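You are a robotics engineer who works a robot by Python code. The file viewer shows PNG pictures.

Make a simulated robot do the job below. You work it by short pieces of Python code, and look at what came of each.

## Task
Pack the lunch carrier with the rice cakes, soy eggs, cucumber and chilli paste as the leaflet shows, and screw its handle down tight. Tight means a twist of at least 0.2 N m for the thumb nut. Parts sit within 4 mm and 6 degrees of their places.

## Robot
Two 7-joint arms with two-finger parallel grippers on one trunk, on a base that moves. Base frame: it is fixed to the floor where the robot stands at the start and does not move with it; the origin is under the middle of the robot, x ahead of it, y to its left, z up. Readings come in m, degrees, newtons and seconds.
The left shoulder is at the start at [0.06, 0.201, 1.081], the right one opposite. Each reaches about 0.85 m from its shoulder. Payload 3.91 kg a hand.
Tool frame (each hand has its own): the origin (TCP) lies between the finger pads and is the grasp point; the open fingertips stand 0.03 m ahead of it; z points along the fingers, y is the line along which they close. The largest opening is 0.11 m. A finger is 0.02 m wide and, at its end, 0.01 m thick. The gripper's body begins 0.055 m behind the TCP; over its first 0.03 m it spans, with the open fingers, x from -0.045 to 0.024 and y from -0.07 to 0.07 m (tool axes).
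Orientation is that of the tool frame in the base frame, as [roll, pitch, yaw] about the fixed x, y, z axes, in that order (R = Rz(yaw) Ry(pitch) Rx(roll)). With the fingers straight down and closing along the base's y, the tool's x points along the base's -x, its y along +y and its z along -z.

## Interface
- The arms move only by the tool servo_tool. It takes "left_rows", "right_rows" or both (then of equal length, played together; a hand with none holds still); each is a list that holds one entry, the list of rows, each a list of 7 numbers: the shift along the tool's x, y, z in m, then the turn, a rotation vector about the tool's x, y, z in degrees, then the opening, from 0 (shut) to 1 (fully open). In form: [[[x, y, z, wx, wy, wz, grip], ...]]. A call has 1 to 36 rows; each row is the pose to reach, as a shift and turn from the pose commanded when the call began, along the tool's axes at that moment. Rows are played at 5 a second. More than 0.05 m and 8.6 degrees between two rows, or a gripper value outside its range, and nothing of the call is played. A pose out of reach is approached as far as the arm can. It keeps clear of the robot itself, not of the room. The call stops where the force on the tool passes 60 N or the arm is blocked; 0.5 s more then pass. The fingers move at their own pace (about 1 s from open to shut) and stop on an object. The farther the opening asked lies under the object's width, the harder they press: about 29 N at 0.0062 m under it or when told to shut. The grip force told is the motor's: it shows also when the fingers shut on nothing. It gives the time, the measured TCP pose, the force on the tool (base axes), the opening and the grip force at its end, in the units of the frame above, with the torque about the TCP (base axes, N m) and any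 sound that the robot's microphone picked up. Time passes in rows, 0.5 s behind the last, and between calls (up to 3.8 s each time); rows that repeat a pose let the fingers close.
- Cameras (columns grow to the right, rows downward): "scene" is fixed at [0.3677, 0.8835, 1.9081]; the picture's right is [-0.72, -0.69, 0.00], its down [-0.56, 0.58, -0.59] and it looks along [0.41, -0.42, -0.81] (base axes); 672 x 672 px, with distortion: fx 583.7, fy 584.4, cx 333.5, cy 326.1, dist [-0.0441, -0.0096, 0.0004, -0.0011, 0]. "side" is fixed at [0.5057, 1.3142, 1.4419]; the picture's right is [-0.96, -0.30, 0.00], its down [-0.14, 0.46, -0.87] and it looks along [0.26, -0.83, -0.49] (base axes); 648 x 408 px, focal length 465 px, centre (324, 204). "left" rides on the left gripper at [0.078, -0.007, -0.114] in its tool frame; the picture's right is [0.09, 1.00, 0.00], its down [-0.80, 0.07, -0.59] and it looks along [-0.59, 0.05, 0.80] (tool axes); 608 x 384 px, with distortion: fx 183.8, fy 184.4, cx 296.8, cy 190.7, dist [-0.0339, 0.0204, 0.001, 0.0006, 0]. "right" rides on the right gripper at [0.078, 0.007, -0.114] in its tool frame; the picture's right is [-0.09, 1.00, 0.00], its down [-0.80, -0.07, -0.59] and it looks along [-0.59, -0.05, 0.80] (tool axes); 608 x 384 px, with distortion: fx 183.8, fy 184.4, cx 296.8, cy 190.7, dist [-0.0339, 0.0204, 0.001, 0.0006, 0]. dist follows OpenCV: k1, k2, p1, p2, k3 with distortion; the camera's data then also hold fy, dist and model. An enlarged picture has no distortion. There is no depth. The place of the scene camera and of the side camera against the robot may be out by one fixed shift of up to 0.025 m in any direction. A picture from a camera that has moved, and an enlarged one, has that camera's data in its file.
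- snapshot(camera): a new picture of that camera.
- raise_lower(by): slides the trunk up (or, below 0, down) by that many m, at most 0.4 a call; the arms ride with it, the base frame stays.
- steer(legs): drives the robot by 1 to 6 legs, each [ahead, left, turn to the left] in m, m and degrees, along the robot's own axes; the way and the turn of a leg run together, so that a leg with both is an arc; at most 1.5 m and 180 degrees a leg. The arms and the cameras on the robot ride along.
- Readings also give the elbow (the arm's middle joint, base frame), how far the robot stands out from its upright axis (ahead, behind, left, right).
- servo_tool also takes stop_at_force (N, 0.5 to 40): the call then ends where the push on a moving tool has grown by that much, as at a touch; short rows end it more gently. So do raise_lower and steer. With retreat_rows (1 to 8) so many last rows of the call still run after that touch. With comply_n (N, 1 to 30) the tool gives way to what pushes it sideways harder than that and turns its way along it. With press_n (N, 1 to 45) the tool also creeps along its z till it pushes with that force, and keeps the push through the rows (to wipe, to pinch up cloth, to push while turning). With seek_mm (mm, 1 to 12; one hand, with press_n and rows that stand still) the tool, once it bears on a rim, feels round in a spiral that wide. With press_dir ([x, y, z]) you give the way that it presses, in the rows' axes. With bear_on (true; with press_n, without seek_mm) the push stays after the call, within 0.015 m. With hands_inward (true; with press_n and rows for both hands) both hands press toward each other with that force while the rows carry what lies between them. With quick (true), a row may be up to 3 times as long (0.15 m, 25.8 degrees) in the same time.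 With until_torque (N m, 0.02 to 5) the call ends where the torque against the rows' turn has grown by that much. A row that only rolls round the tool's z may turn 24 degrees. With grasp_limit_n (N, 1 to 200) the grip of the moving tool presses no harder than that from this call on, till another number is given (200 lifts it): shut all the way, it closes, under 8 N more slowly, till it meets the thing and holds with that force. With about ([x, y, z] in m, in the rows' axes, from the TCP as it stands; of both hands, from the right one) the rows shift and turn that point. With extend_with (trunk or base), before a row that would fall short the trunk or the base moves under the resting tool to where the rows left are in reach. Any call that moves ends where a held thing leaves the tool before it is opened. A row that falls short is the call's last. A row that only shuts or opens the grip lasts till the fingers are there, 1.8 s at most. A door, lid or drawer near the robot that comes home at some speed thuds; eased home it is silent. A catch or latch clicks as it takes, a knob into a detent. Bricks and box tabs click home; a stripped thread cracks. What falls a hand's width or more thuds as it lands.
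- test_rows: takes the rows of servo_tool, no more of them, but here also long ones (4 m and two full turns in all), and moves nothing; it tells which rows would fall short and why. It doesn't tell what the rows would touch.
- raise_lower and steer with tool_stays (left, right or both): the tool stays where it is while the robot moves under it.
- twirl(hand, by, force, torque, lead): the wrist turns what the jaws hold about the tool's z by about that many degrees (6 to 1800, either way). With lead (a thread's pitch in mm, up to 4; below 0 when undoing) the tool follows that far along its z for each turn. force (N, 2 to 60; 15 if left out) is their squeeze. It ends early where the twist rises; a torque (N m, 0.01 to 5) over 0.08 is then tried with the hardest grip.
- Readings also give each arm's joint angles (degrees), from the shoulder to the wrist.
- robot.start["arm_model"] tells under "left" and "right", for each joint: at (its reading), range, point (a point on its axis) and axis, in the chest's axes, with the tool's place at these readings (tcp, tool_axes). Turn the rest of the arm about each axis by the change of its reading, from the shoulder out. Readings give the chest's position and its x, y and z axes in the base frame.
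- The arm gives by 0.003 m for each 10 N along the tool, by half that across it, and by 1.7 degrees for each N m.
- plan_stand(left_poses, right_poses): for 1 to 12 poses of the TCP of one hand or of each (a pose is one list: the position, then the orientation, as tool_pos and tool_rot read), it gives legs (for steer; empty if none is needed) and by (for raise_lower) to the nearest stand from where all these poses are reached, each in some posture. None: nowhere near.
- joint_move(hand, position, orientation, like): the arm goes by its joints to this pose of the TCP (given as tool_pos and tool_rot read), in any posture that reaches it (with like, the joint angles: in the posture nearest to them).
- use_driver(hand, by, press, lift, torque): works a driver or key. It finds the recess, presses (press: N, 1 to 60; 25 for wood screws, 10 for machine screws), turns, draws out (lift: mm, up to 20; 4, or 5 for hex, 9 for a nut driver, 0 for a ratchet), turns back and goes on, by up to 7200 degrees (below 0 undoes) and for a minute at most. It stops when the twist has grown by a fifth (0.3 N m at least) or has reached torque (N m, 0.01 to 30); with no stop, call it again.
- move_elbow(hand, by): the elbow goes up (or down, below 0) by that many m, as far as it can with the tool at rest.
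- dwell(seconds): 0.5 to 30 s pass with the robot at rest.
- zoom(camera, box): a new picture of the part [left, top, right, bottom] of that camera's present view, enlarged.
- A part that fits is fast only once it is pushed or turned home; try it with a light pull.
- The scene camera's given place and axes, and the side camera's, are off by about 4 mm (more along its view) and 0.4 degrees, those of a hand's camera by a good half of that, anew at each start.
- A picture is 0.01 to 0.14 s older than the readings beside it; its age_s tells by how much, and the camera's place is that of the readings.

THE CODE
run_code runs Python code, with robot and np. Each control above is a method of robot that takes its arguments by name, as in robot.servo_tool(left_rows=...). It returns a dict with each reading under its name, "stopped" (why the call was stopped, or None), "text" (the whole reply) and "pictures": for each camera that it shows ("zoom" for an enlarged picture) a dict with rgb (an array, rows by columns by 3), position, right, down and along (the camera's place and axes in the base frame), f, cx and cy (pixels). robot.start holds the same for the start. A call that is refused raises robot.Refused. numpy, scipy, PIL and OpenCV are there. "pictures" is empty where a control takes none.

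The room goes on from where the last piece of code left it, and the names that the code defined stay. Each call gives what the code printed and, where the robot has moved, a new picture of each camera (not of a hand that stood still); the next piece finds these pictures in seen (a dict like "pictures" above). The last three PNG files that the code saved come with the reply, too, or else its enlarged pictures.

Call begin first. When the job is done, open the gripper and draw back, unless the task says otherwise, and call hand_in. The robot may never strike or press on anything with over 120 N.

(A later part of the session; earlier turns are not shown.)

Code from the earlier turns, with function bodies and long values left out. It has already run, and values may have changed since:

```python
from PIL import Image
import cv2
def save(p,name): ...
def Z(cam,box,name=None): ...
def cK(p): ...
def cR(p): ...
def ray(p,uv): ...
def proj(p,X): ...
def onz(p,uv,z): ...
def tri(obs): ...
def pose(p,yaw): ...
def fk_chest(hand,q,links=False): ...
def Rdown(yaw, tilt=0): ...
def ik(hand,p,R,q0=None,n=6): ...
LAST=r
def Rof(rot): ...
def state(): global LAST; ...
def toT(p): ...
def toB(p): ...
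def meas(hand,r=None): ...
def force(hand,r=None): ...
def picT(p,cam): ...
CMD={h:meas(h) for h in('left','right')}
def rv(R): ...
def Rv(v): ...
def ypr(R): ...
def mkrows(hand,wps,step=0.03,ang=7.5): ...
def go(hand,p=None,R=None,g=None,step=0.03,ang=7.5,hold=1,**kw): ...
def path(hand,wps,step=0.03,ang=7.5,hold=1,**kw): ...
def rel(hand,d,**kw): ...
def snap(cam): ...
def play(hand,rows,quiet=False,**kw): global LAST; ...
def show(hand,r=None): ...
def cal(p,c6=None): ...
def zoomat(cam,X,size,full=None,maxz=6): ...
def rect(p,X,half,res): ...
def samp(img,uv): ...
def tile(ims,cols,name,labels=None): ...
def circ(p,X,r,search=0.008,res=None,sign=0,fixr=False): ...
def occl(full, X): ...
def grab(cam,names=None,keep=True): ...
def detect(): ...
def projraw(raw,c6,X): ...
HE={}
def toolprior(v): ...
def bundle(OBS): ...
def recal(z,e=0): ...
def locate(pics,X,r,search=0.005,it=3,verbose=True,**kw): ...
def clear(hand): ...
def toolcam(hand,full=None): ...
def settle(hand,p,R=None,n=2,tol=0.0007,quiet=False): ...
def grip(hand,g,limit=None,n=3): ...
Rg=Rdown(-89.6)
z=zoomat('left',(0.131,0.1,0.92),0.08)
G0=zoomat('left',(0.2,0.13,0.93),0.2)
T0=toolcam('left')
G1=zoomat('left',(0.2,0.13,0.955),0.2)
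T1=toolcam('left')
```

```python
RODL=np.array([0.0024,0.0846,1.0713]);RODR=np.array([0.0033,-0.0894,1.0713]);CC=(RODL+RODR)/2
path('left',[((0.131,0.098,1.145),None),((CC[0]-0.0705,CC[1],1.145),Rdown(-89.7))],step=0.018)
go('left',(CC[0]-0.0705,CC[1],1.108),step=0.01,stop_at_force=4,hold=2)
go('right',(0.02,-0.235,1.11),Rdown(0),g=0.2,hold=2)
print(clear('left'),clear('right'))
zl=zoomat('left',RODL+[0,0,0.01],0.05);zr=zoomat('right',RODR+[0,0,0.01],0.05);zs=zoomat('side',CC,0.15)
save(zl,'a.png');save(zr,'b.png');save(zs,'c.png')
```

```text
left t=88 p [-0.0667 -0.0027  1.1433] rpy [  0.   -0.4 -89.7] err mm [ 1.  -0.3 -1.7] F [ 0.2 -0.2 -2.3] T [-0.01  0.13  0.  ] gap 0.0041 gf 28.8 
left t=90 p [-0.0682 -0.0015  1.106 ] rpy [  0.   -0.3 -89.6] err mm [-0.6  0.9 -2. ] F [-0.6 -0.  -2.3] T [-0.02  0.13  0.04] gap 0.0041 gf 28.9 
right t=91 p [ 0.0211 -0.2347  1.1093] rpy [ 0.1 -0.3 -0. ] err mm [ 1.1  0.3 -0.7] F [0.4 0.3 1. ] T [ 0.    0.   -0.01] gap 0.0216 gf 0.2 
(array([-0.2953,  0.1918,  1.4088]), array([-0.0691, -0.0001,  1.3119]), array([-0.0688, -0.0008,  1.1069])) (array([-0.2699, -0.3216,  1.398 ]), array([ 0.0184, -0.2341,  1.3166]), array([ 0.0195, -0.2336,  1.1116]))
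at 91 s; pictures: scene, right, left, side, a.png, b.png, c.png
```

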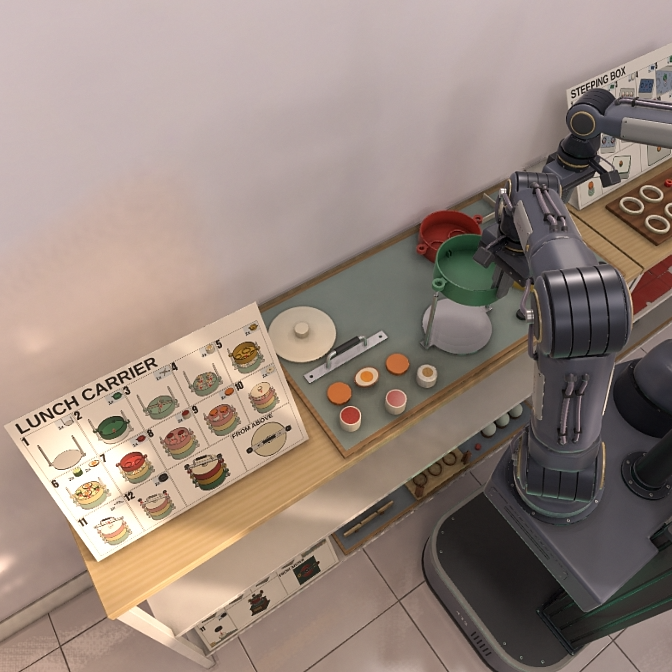

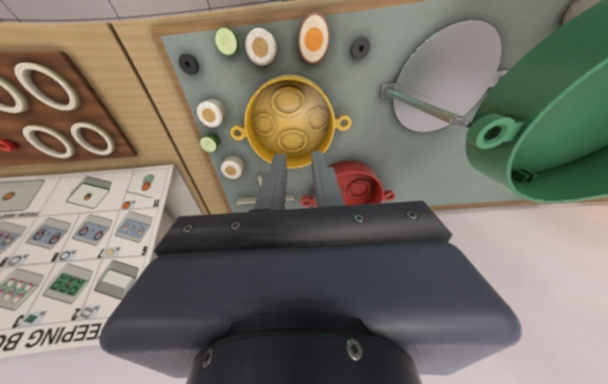

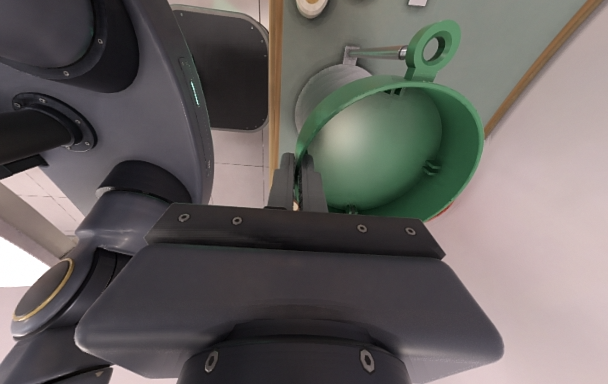

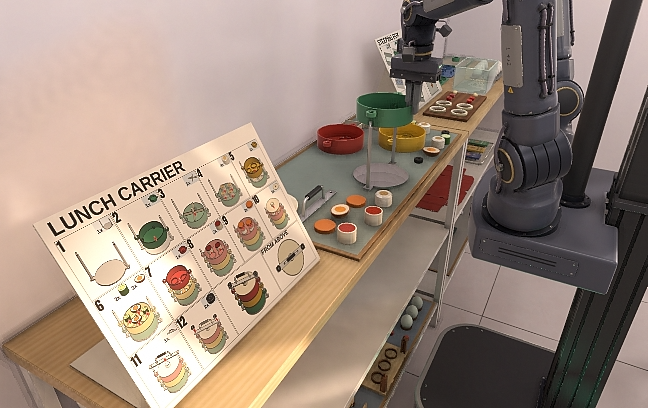

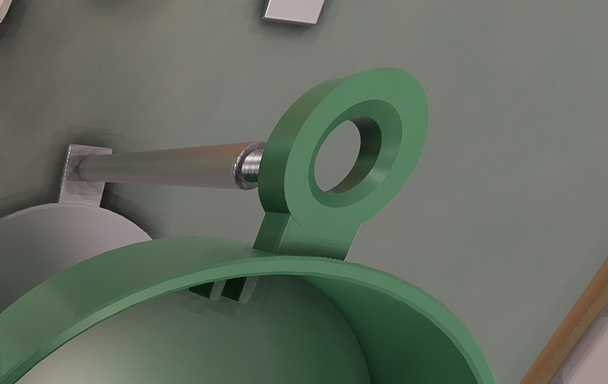

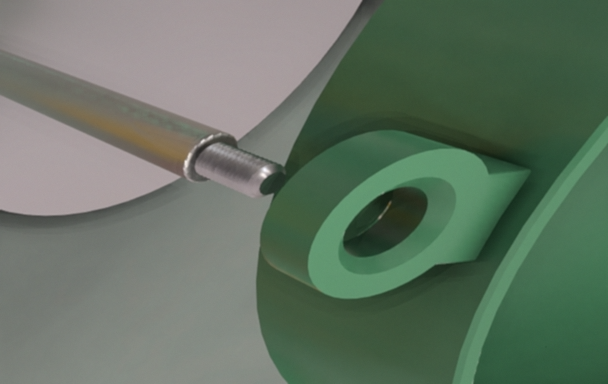

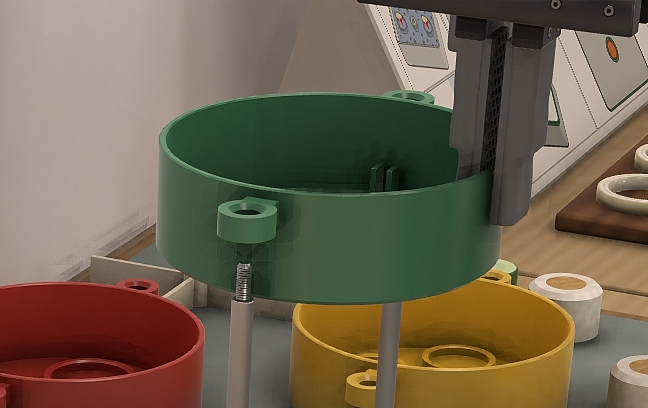

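```python
def draw(p,items,name=None,scale=1):
    im=np.ascontiguousarray(p['rgb']).copy()
    if scale!=1: im=cv2.resize(im,None,fx=scale,fy=scale,interpolation=cv2.INTER_CUBIC)
    a=np.linspace(0,2*np.pi,48)
    for it in items:
        X,r=np.array(it[0],float),it[1];col=it[2] if len(it)>2 else (255,255,0)
        P=X+np.c_[r*np.cos(a),r*np.sin(a),0*a] if X.ndim==1 else X
        uv=(proj(p,P)*scale-0.5)*16
        if X.ndim==1:
            for q in uv: cv2.circle(im,(int(q[0]),int(q[1])),10,col,-1,cv2.LINE_AA,4)
        else: cv2.polylines(im,[uv.astype(np.int32)],False,col,1,cv2.LINE_AA,4)
    if name: Image.fromarray(im).save(name)
    return im
zc=zoomat('scene',RODL,0.05);zs=zoomat('side',CC,0.1)
zt=1.106-0.012
LL=locate([zl,zc,zs],(RODL[0],RODL[1],zt),0.0118,search=0.003)
LR=circ(zr,(RODR[0],RODR[1],LL[2]),0.0118,0.004);print(LR)
ims=[]
for p,L,Rd in[(zl,LL,RODL),(zr,LR[0],RODR),(zs,LL,RODL),(zc,LL,RODL)]:
    ims.append(draw(p,[(L,0.0118),(L,0.008),(Rd,0.002,(255,0,0)),(Rd-[0,0,0.0145],0.005,(255,0,0))])[(140 if p is zc else 0):][:408])
tile(ims,2,'a.png')
```

```text
[0.0012 0.0865 1.095 ] miss mm [0.28 0.45 0.27] r [11.42 11.48 11.52] inl [0.5  0.81 0.79]
(array([ 0.0042, -0.0879,  1.095 ]), np.float64(0.011462917558552476), np.float64(8.084012354964391e-05), np.float64(0.8111111111111111))
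at 91 s; pictures: a.png
```

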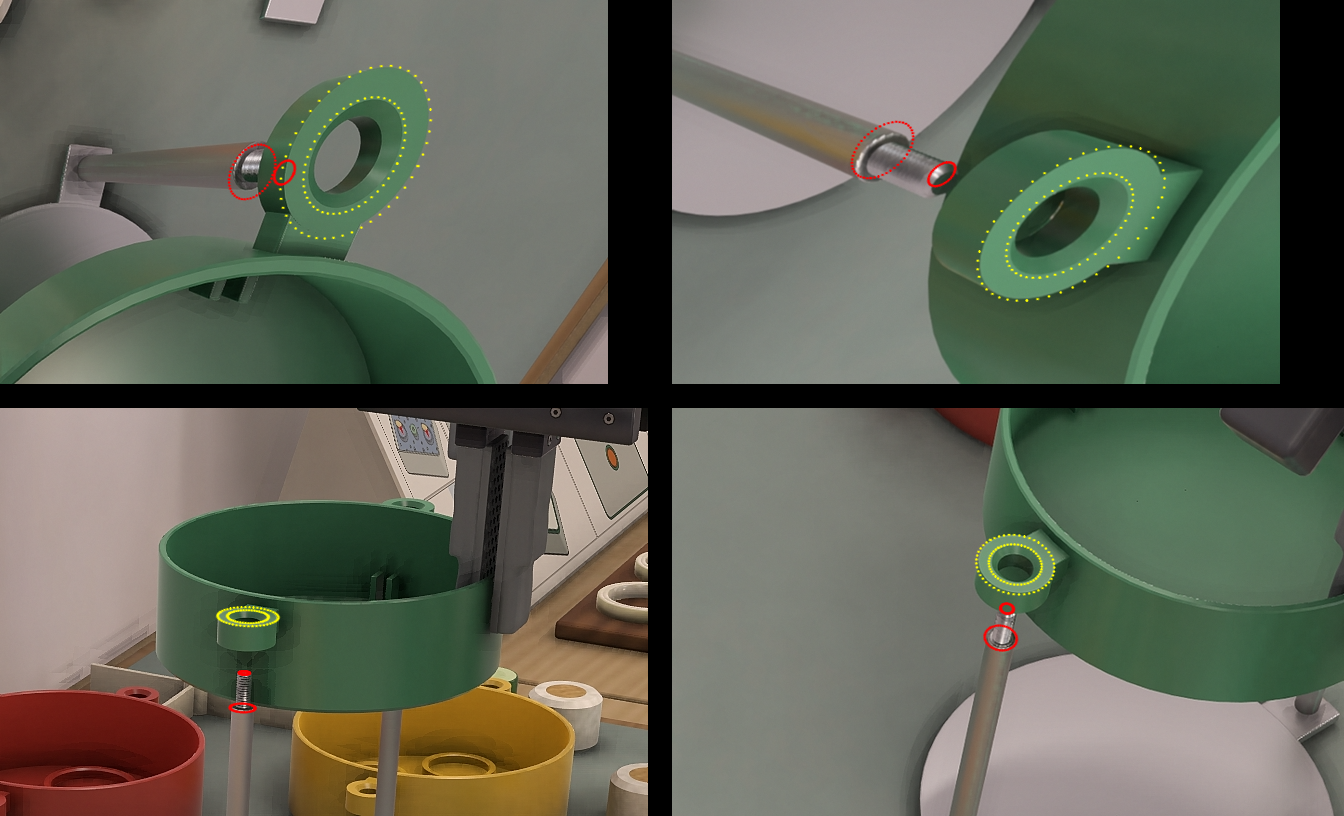

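```python
print('tipR',onz(zr,(272,180),1.0713),'shR',onz(zr,(209,157),1.057))
p,R=CMD['left']
go('left',p+[0.0005,-0.0016,0],Rv([0,0,-0.4])@R,hold=2)
r=rel('left',(0,0,-0.0225),step=0.004,stop_at_force=3,hold=3)
def lugviews(zl_,name='a.png'):
    zl=zoomat('left',[RODL[0],RODL[1],zl_],0.03);zr=zoomat('right',[RODR[0],RODR[1],zl_],0.03)
    a=circ(zl,[RODL[0],RODL[1],zl_],0.0115,0.004);b=circ(zr,[RODR[0],RODR[1],zl_],0.0115,0.004);print(a,b)
    tile([draw_r(zl,a[0]),draw_r(zr,b[0])],2,name);return zl,zr
def draw_r(p,X,half=0.016,res=0.00005):
    im=rect(p,X,half,res).copy();m=im.shape[0]//2
    for rr in(0.002,0.0055,0.0115): cv2.circle(im,(m,m),int(rr/res),(255,255,0),1,cv2.LINE_AA)
    return im
zl,zr=lugviews(1.0722)
```

```text
tipR [ 0.0043 -0.0886  1.0713] shR [ 0.0044 -0.0893  1.057 ]
left t=92 p [-0.0665 -0.003   1.1059] rpy [  0.1   0.  -90.2] err mm [ 0.7  1.  -2.1] F [ 0.9 -0.2 -2. ] T [-0.03  0.09 -0.03] gap 0.0041 gf 28.9 
left t=94 p [-0.0675 -0.0045  1.0833] rpy [  0.2  -0.1 -90.2] err mm [-0.4 -0.5 -2.2] F [ 1.1 -0.2 -1.2] T [-0.02  0.14 -0.02] gap 0.0041 gf 28.9 
(array([-0.0013,  0.0825,  1.0722]), np.float64(0.011193108087430554), np.float64(0.0001880564438325057), np.float64(0.4777777777777778)) (array([ 0.0047, -0.0904,  1.0722]), np.float64(0.01149489060878341), np.float64(7.337289619319064e-05), np.float64(0.7888888888888889))
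at 94 s; pictures: scene, left, side, a.png
```

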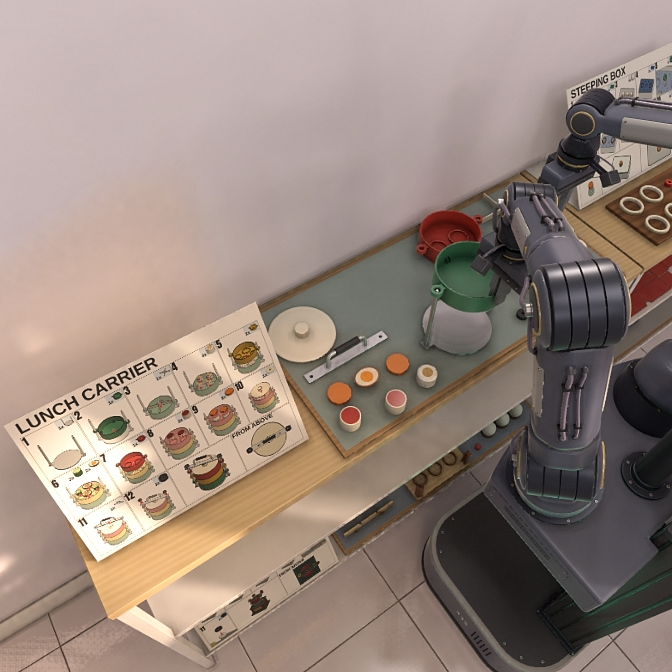

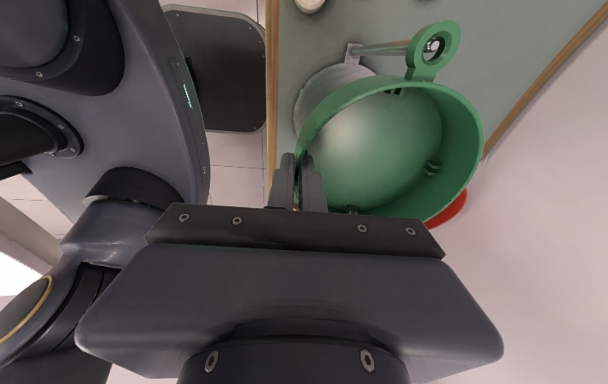

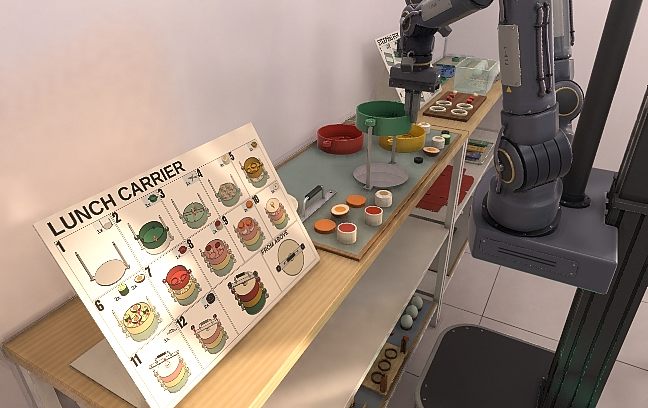

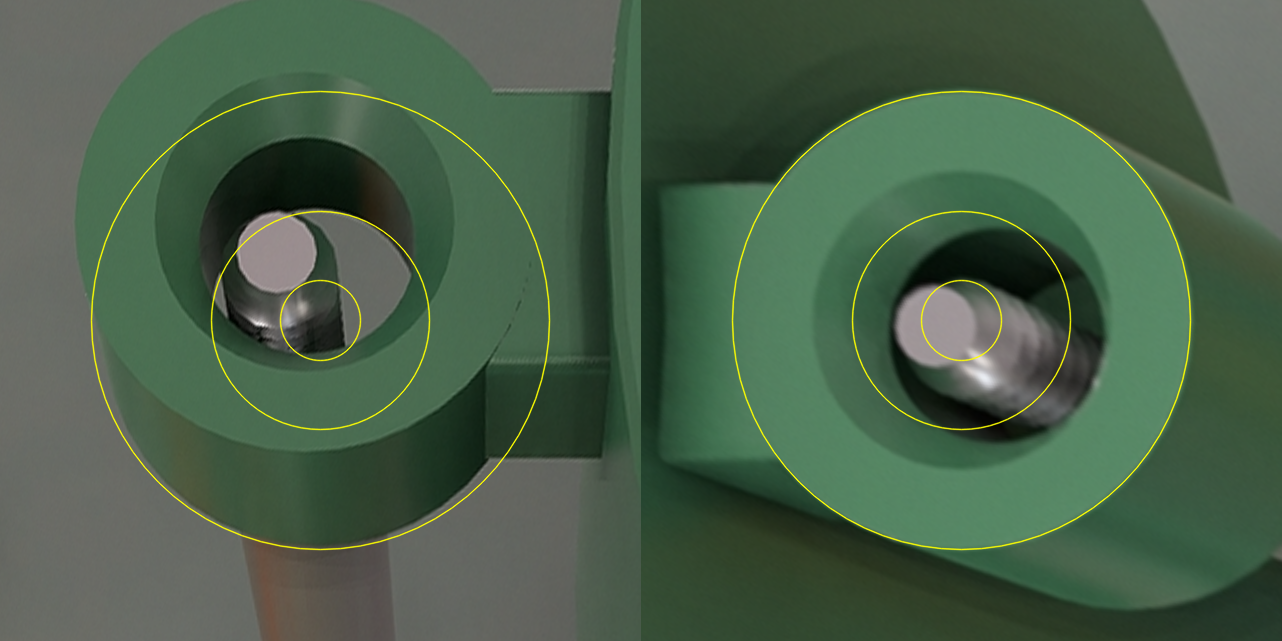

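```python
def nudge(hand,d=(0,0,0),rot=(0,0,0),about=None,**kw):
    p,R=CMD[hand];dR=Rv(rot);a=p if about is None else np.array(about,float)
    kw.setdefault('hold',2)
    return go(hand,a+dR@(p-a)+np.array(d,float),dR@R,**kw)
nudge('left',(-0.0008,0.0014,0),(0,0,0.35),about=CC)
def lugviews(zl_,name='a.png',cams=('left','right')):
    out=[];ims=[]
    for cam,Rd in zip(cams,(RODL,RODR)):
        z=zoomat(cam,[Rd[0],Rd[1],zl_],0.03)
        a=circ(z,[Rd[0],Rd[1],zl_],0.0075,0.003,res=0.0001);t=circ(z,a[0],0.002,0.004,res=0.00005)
        print(cam,'lug',a[0],np.round(a[1:],4),'tip',t[0],np.round(t[1:],4),'tip-lug mm',np.round((t[0]-a[0])*1e3,2));ims.append(draw_r(z,a[0]));out.append(z)
    tile(ims,2,name);return out
zl,zr=lugviews(1.0715)
```

```text
left t=95 p [-0.0683 -0.0029  1.083 ] rpy [ -0.1  -0.1 -89.7] err mm [-0.4  0.1 -2.5] F [-0.6 -0.  -0.9] T [0.02 0.16 0.  ] gap 0.0041 gf 29.3 
left lug [0.002  0.0834 1.0715] [0.0075 0.     0.9111] tip [0.001  0.0846 1.0715] [0.002 0.    1.   ] tip-lug mm [-1.04  1.2   0.  ]
right lug [ 0.0048 -0.0894  1.0715] [0.0075 0.     0.8778] tip [ 0.0046 -0.0885  1.0715] [0.002 0.    0.8  ] tip-lug mm [-0.25  0.9   0.  ]
at 95 s; pictures: scene, side, a.png
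```

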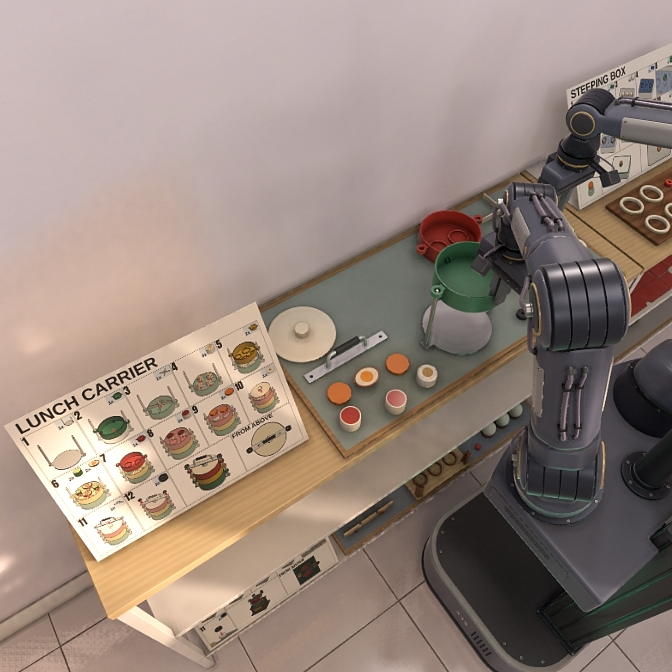

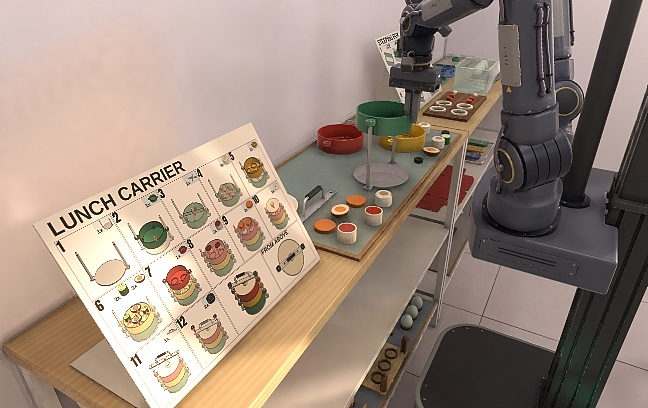

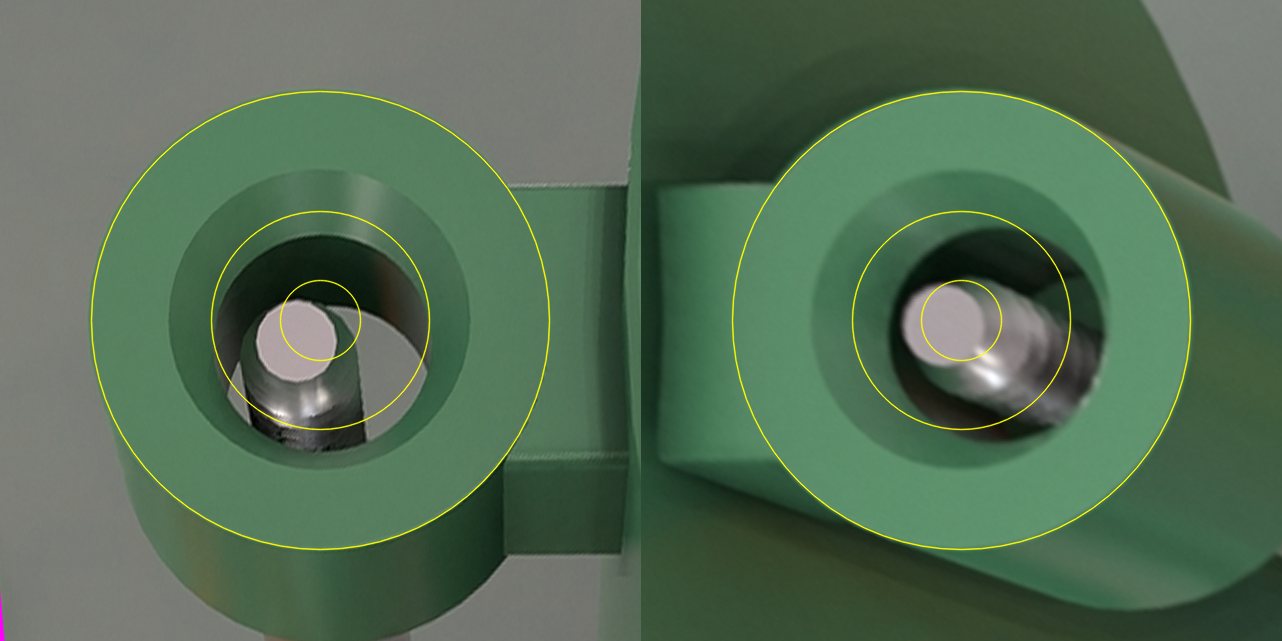

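```python
nudge('left',(-0.0005,0.0011,0),(0,0,0.2),about=CC)
zl,zr=lugviews(1.0715,'a.png')
r=rel('left',(0,0,-0.0145),step=0.003,stop_at_force=4,hold=3)
zl=zoomat('left',RODL-[0,0,0.0145],0.03);zr=zoomat('right',RODR-[0,0,0.0145],0.03)
tile([draw_r(z,circ(z,R_-[0,0,0.0145],0.0075,0.003,res=0.0001)[0]) for z,R_ in((zl,RODL),(zr,RODR))],2,'b.png')
```

```text
left t=96 p [-0.0684 -0.0028  1.083 ] rpy [ -0.1  -0.1 -89.7] err mm [ 0.1 -0.7 -2.5] F [ 0.1  0.1 -2.2] T [0.03 0.1  0.03] gap 0.0041 gf 29.0 
left lug [0.002  0.0836 1.0715] [0.0075 0.     0.9222] tip [0.0021 0.0837 1.0715] [0.002 0.    1.   ] tip-lug mm [0.04 0.08 0.  ]
right lug [ 0.005  -0.0887  1.0715] [0.0075 0.     0.8889] tip [ 0.0047 -0.0884  1.0715] [0.002 0.    0.8  ] tip-lug mm [-0.31  0.29  0.  ]
left t=97 p [-0.0674 -0.0031  1.0691] rpy [ -0.1  -0.1 -89.7] err mm [ 1.1 -1.  -1.9] F [-0.3  0.4 -1.5] T [-0.02  0.1   0.  ] gap 0.0041 gf 28.9
at 97 s; pictures: scene, left, side, a.png, b.png
```

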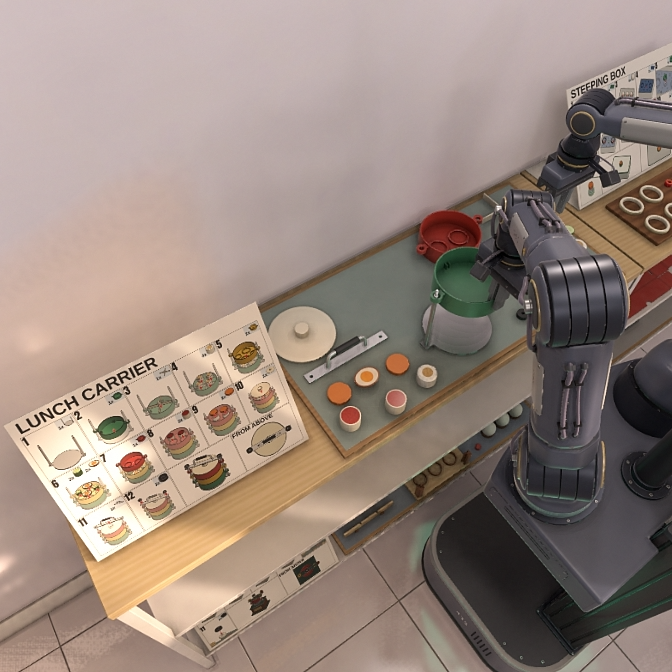

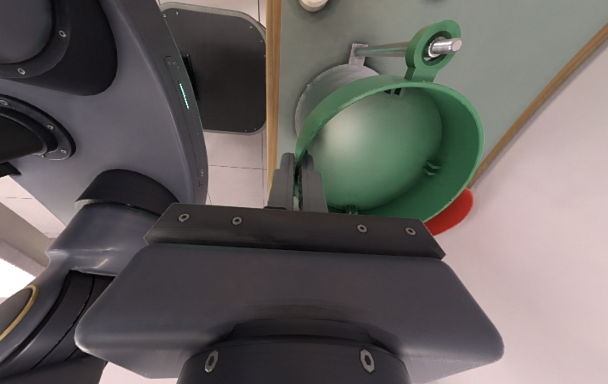

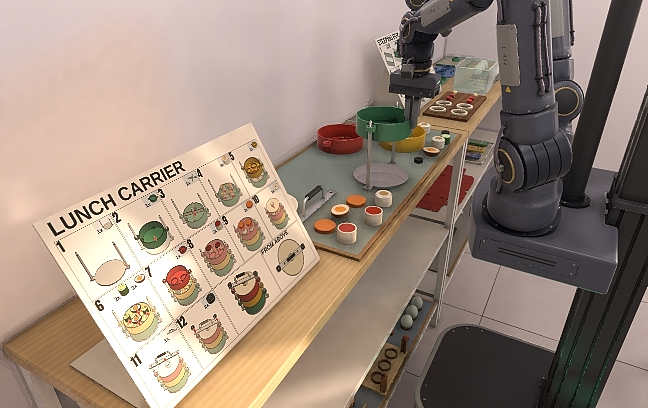

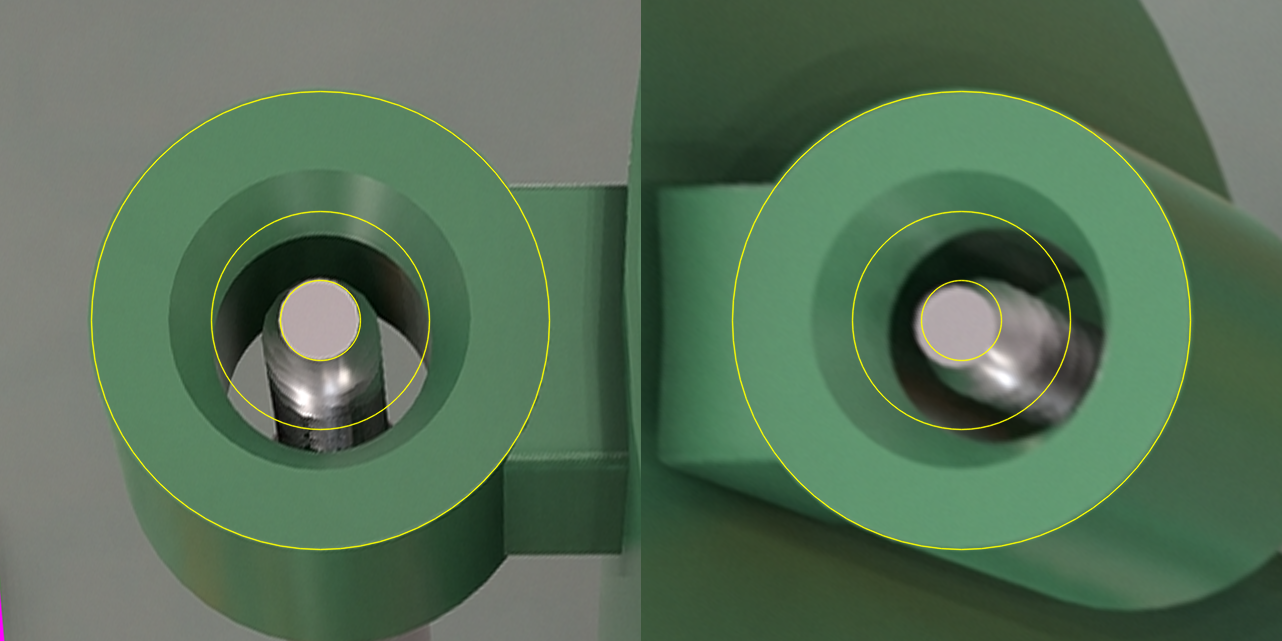

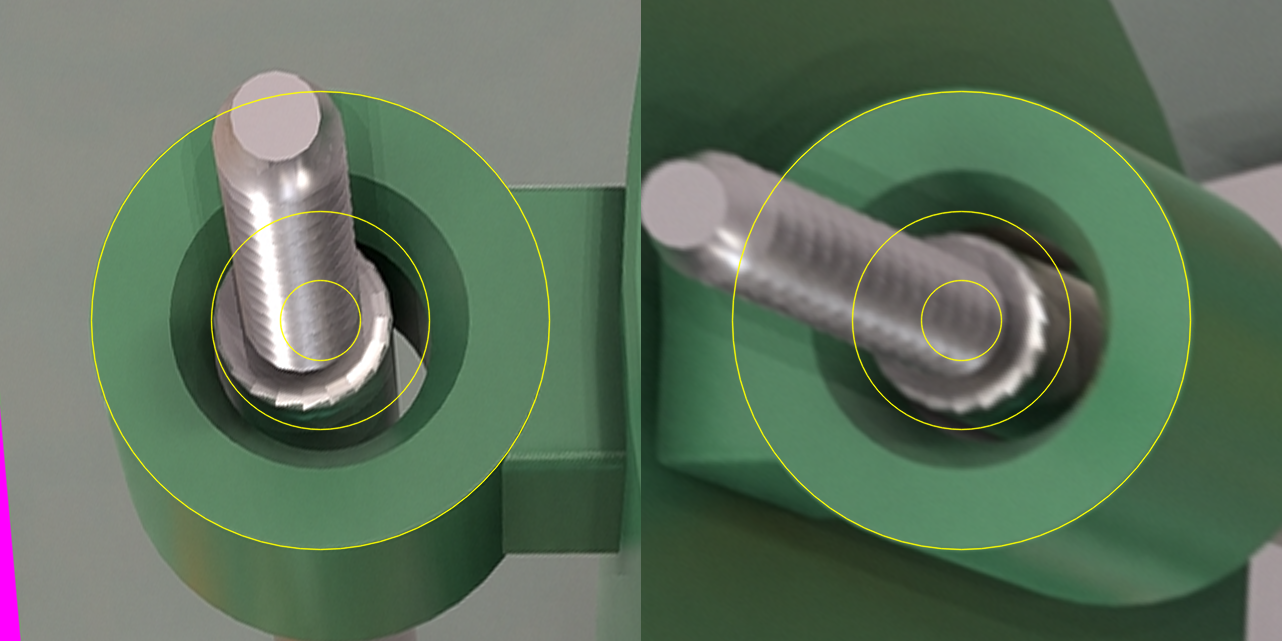

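```python
def slide(hand,zend,seg=0.02,stop=5):
    while True:
        z=toolcam(hand)[0][2];dz=min(seg,z-zend)
        if dz<0.001: break
        F=force(hand)[0];lat=np.where(np.abs(F[:2])>1.0,np.clip(F[:2]*0.00025,-0.0008,0.0008),0)
        r=rel(hand,(lat[0],lat[1],-dz),step=0.005,stop_at_force=stop,hold=3)
        if r['stopped']: return r
def touchdown(hand,f=2.5,dz=0.001,n=10):
    r=state();F0=force(hand)[0][2]
    for i in range(n):
        rel(hand,(0,0,-dz),quiet=True,hold=3);F=force(hand)[0]
        if F[2]-F0>f: break
    print('touchdown after',i+1,'steps; F0',round(F0,1));show(hand)
nudge('left',(0,0.0004,0),quiet=True)
slide('left',0.952)
```

```text
left t=100 p [-0.0684 -0.002   1.05  ] rpy [ -0.1  -0.1 -89.7] err mm [ 0.  -0.3 -1. ] F [-0.3 -0.9 -2.3] T [0.02 0.15 0.  ] gap 0.0041 gf 29.1 
left t=101 p [-0.067  -0.0029  1.0303] rpy [ -0.1  -0.1 -89.7] err mm [ 1.4 -1.1 -0.7] F [ 0.6 -0.2 -2.1] T [-0.02  0.11  0.02] gap 0.0041 gf 28.9 
left t=103 p [-0.069  -0.0014  1.0101] rpy [ -0.1  -0.1 -89.7] err mm [-0.5  0.3 -0.9] F [ 0.7 -1.2 -2.1] T [-0.01  0.13 -0.03] gap 0.0041 gf 29.3 
left t=105 p [-0.0677 -0.0029  0.989 ] rpy [ -0.1  -0.1 -89.7] err mm [ 0.7 -0.8 -2. ] F [ 0.  -0.2 -1.7] T [-0.    0.15  0.01] gap 0.0041 gf 28.5 
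left t=106 p [-0.0676 -0.0036  0.9685] rpy [ -0.1  -0.1 -89.7] err mm [ 0.8 -1.5 -2.5] F [-0.4 -0.3 -2.3] T [0.01 0.15 0.03] gap 0.0041 gf 28.5 
left t=108 p [-0.0688 -0.0028  0.9527] rpy [ -0.1  -0.1 -89.7] err mm [-0.3 -0.8 -1.9] F [ 0.1 -0.6 -1.5] T [-0.    0.11  0.01] gap 0.0041 gf 29.3 
left t=109 p [-0.0681 -0.0027  0.9501] rpy [ -0.1  -0.1 -89.7] err mm [ 0.3 -0.6 -2.5] F [-0.6  0.4 -1.9] T [0.02 0.15 0.03] gap 0.0041 gf 28.8
at 109 s; pictures: scene, left, side
```

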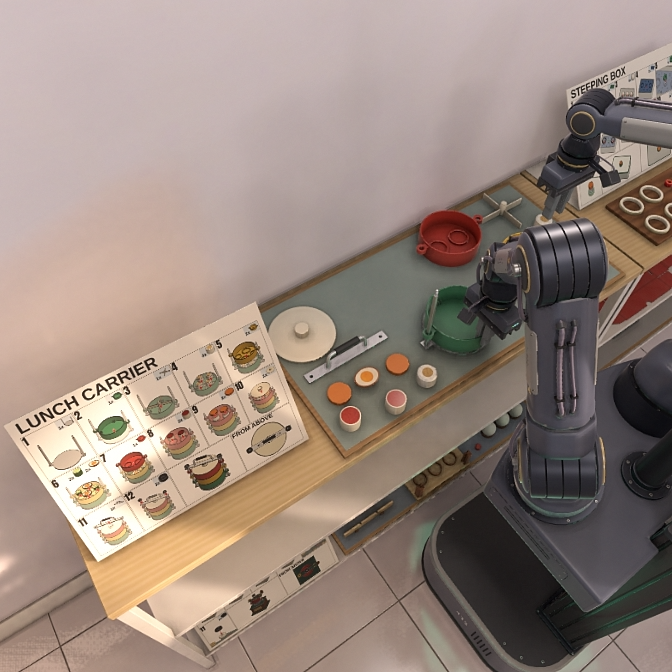

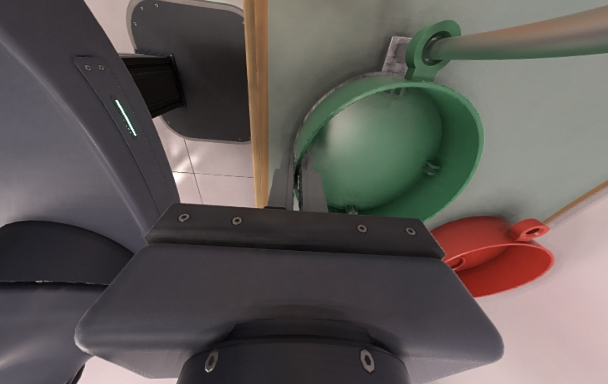

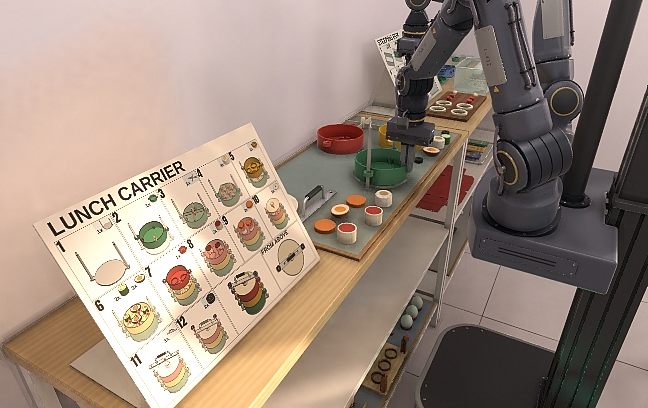

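```python
touchdown('left',f=2.5,n=6)
grip('left',0.022/0.11)
rel('left',(0,0,0.05),step=0.015,stop_at_force=5)
path('left',[((-0.068,0,1.15),None),((-0.04,0.24,1.16),Rdown(-20))],step=0.03)
zc=zoomat('scene',(0,0,0.93),0.2);save(zc,'a.png');save(zoomat('side',(0,0,0.93),0.2),'b.png')
```

```text
touchdown after 3 steps; F0 -1.5
left t=112 p [-0.0681 -0.0026  0.9496] rpy [  0.2   0.1 -89.5] err mm [ 0.3 -0.5 -0. ] F [-0.1 -0.4  2.2] T [ 0.03  0.03 -0.01] gap 0.0041 gf 28.7 
left t=113 p [-0.0682 -0.0024  0.9489] rpy [  0.1   0.1 -89.5] err mm [ 0.2 -0.3 -0.7] F [ 0.2 -0.8  0.1] T [-0.02  0.01 -0.05] gap 0.0222 gf 0.0 
left t=116 p [-0.0679 -0.0027  0.9975] rpy [  0.1   0.1 -89.5] err mm [ 0.6 -0.7 -2.1] F [ 0.1  0.9 -0.2] T [ 0.    0.   -0.03] gap 0.0222 gf 0.1 
left t=120 p [-0.0415  0.2394  1.1569] rpy [ -0.1  -0.2 -20. ] err mm [-1.5 -0.6 -3.1] F [0.2 0.2 0. ] T [-0.01  0.02  0.01] gap 0.0222 gf 0.0
at 120 s; pictures: scene, left, side, a.png, b.png
```

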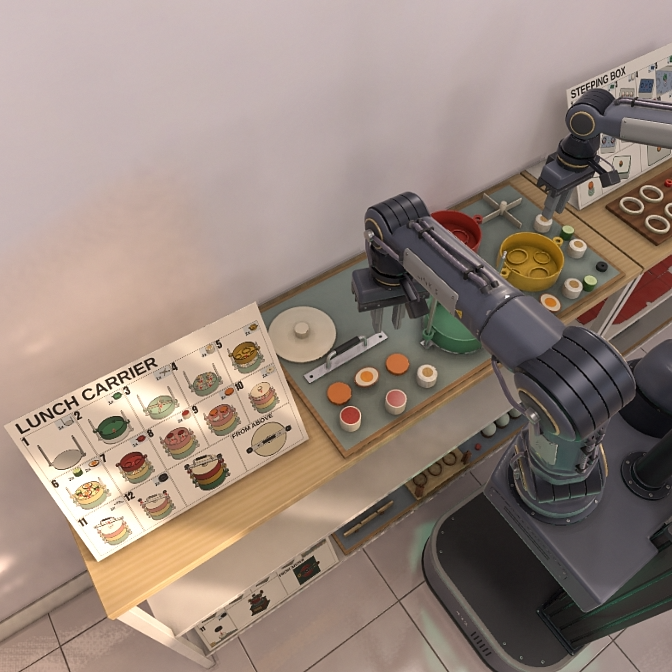

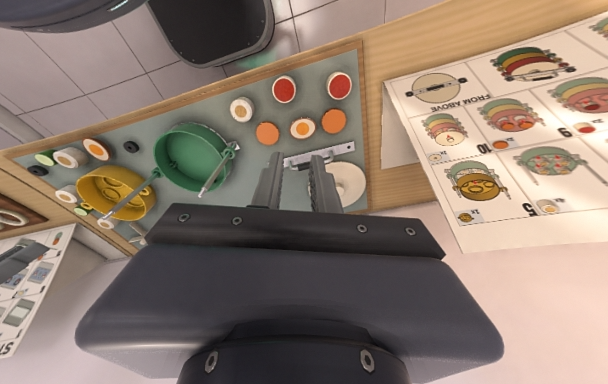

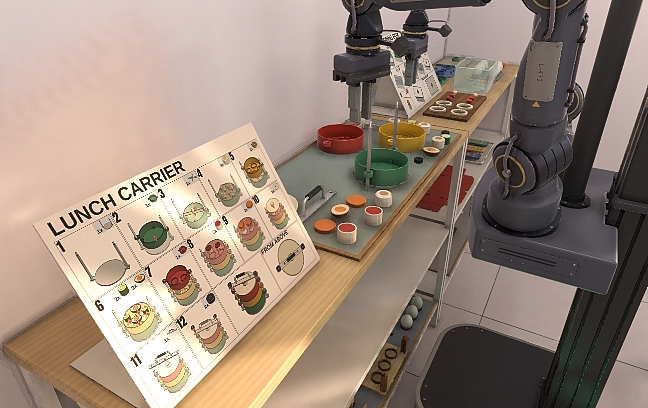

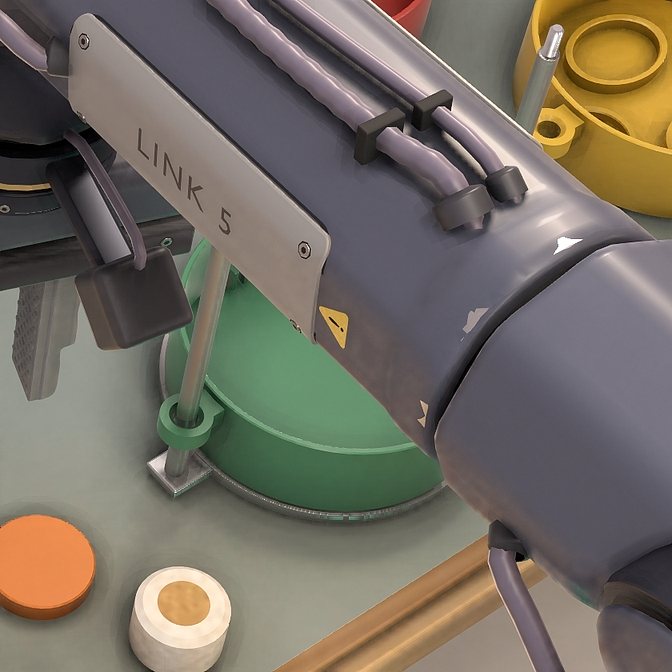

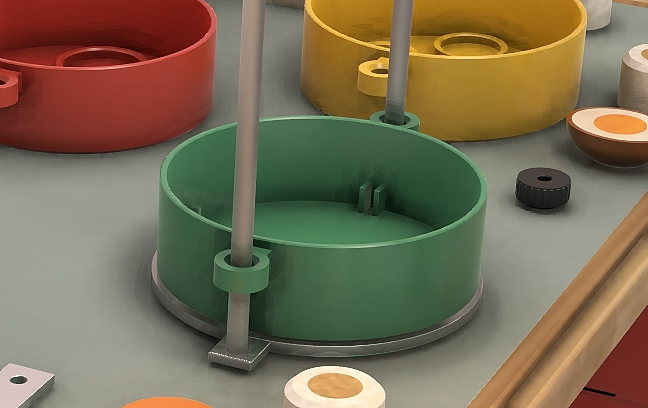

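```python
s1=cal(picT(robot.start['pictures']['scene'],'scene'))
print('wall foot',onz(s1,(40,640),0.0),onz(s1,(30,618),0.08),'table back',onz(s1,(525,171),0.878))
go('right',(0.19,-0.3246,1.06),Rdown(0),g=0.03/0.11,step=0.025,stop_at_force=8)
go('right',(0.2,-0.3246,0.99),step=0.02,hold=2,stop_at_force=5);print(clear('right'))
z=zoomat('right',(0.2064,-0.3246,0.91),0.15);save(z,'a.png')
zc=zoomat('scene',(0.2064,-0.3246,0.91),0.15);zs=zoomat('side',(0.2064,-0.3246,0.91),0.15)
tile([rect(z,(0.2064,-0.3246,0.908),0.08,0.00025),rect(zs,(0.2064,-0.3246,0.908),0.08,0.00025)],2,'b.png');save(zs,'c.png')
```

```text
wall foot [ 0.2246  1.2256 -0.    ] [0.2688 1.2059 0.08  ] table back [ 0.2979 -0.5075  0.878 ]
right t=128 p [ 0.1907 -0.3241  1.0612] rpy [ 0.1 -0.2 -0. ] err mm [0.7 0.5 1.2] F [-0.2 -0.   0.4] T [-0.03  0.04  0.03] gap 0.0294 gf 0.1 
right t=132 p [ 0.2015 -0.3253  0.9909] rpy [ 0.1 -0.2 -0.1] err mm [ 1.5 -0.7  0.9] F [-0.1 -0.4 -0.4] T [ 0.01 -0.04  0.02] gap 0.0294 gf 0.2 
(array([-0.1004, -0.3107,  1.2859]), array([ 0.1983, -0.325 ,  1.1969]), array([ 0.1995, -0.3247,  0.9919]))
at 132 s; pictures: scene, right, side, a.png, b.png, c.png
```

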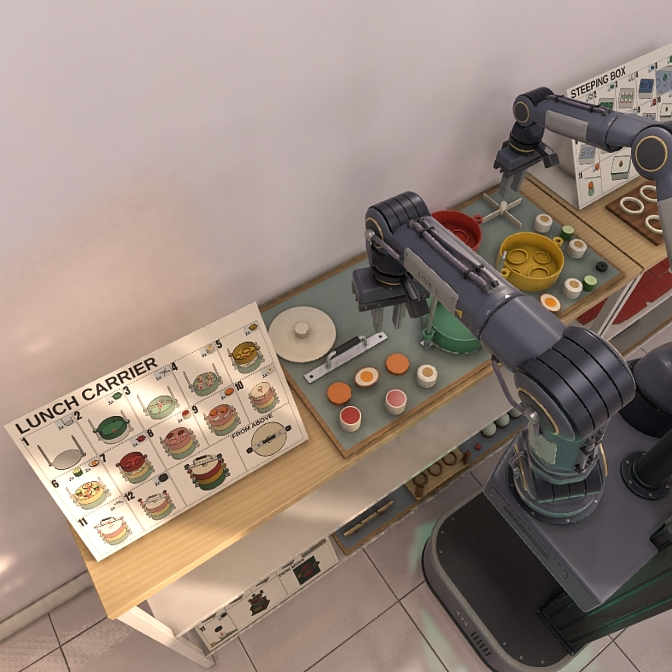

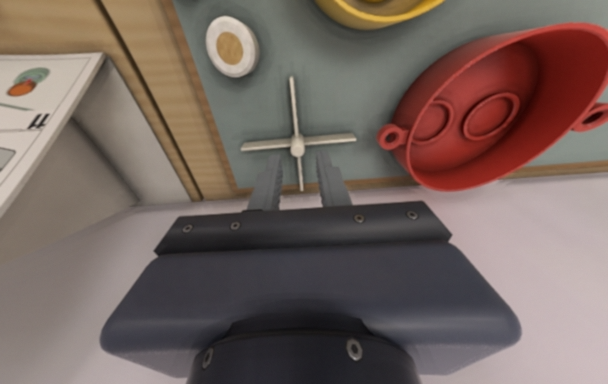

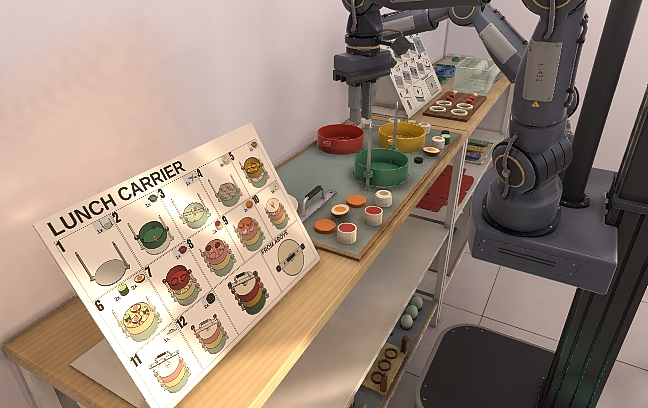

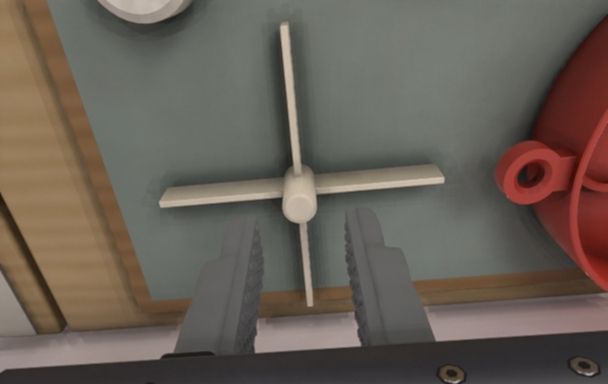

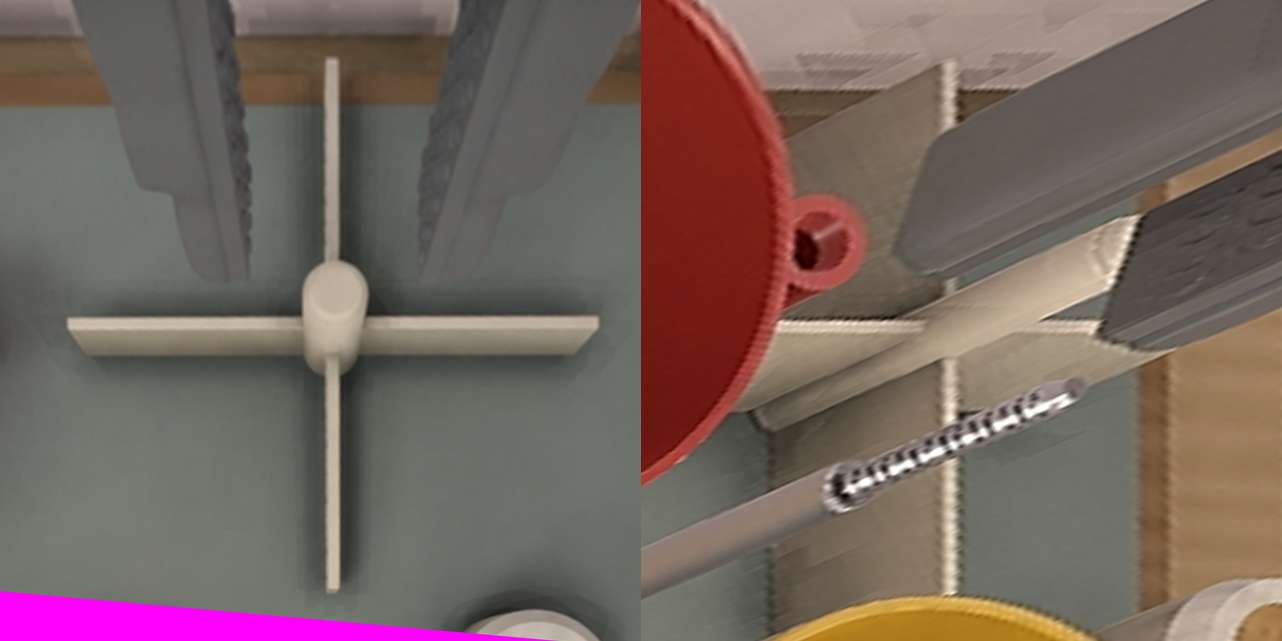

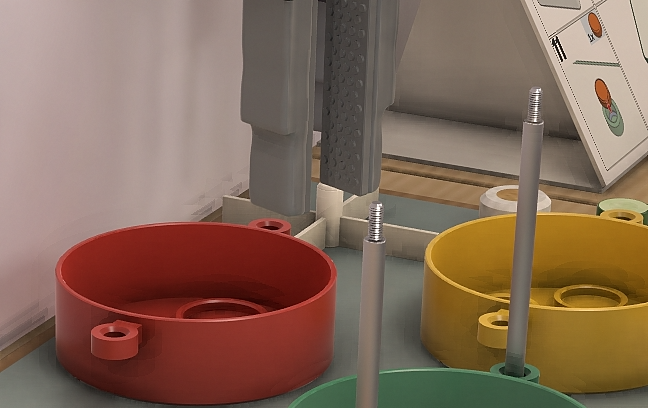

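```python
Rd=Rdown(0.1)
go('right',(0.2055,-0.3272,0.965),Rd,hold=2)
go('right',(0.2055,-0.3272,0.9395),step=0.006,stop_at_force=4,hold=2)
settle('right',(0.206,-0.3275,0.939),Rd,n=1)
z0=zoomat('right',(0.2064,-0.3275,0.906),0.15)
grip('right',0.0,limit=20,n=6)
z1=zoomat('right',(0.2064,-0.3275,0.906),0.15);Td0=toolcam('right')
rel('right',(0,0,0.05),step=0.012,hold=3)
z2=zoomat('right',(0.2064,-0.3275,0.956),0.15);Td1=toolcam('right');print(Td0[0],Td1[0])
tile([rect(z0,(0.206,-0.3275,0.906),0.075,0.0003),rect(z1,(0.206,-0.3275,0.906),0.075,0.0003),rect(z2,np.array([0.206,-0.3275,0.906])+Td1[0]-Td0[0],0.075,0.0003)],3,'a.png')
```

```text
right t=133 p [ 0.2064 -0.3278  0.9665] rpy [ 0.1 -0.3 -0. ] err mm [ 0.9 -0.6  1.5] F [-0.6  0.1  0.3] T [0.01 0.03 0.01] gap 0.0294 gf 0.0 
right t=134 p [ 0.2064 -0.3273  0.9403] rpy [ 0.1 -0.2 -0. ] err mm [ 0.9 -0.1  0.8] F [-0.4 -0.1  0. ] T [ 0.03 -0.    0.  ] gap 0.0294 gf 0.1 
settled [ 0.2065 -0.3269  0.9389] [ 0.03 -0.21 -0.02] off mm [ 0.5  0.6 -0.1]
right t=137 p [ 0.2069 -0.3268  0.9386] rpy [ 0.  0. -0.] err mm [ 1.4  0.2 -0.1] F [-0.  -0.3 -0.3] T [ 0.01  0.   -0.01] gap 0.0138 gf 17.3 
right t=139 p [ 0.2059 -0.3268  0.9906] rpy [ 0.  0. -0.] err mm [0.4 0.1 1.9] F [-0.1  0.7  0.3] T [-0.01 -0.01 -0.02] gap 0.0138 gf 17.7 
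[ 0.2065 -0.3269  0.9389] [ 0.2056 -0.327   0.9899]
at 139 s; pictures: scene, right, side, a.png
```

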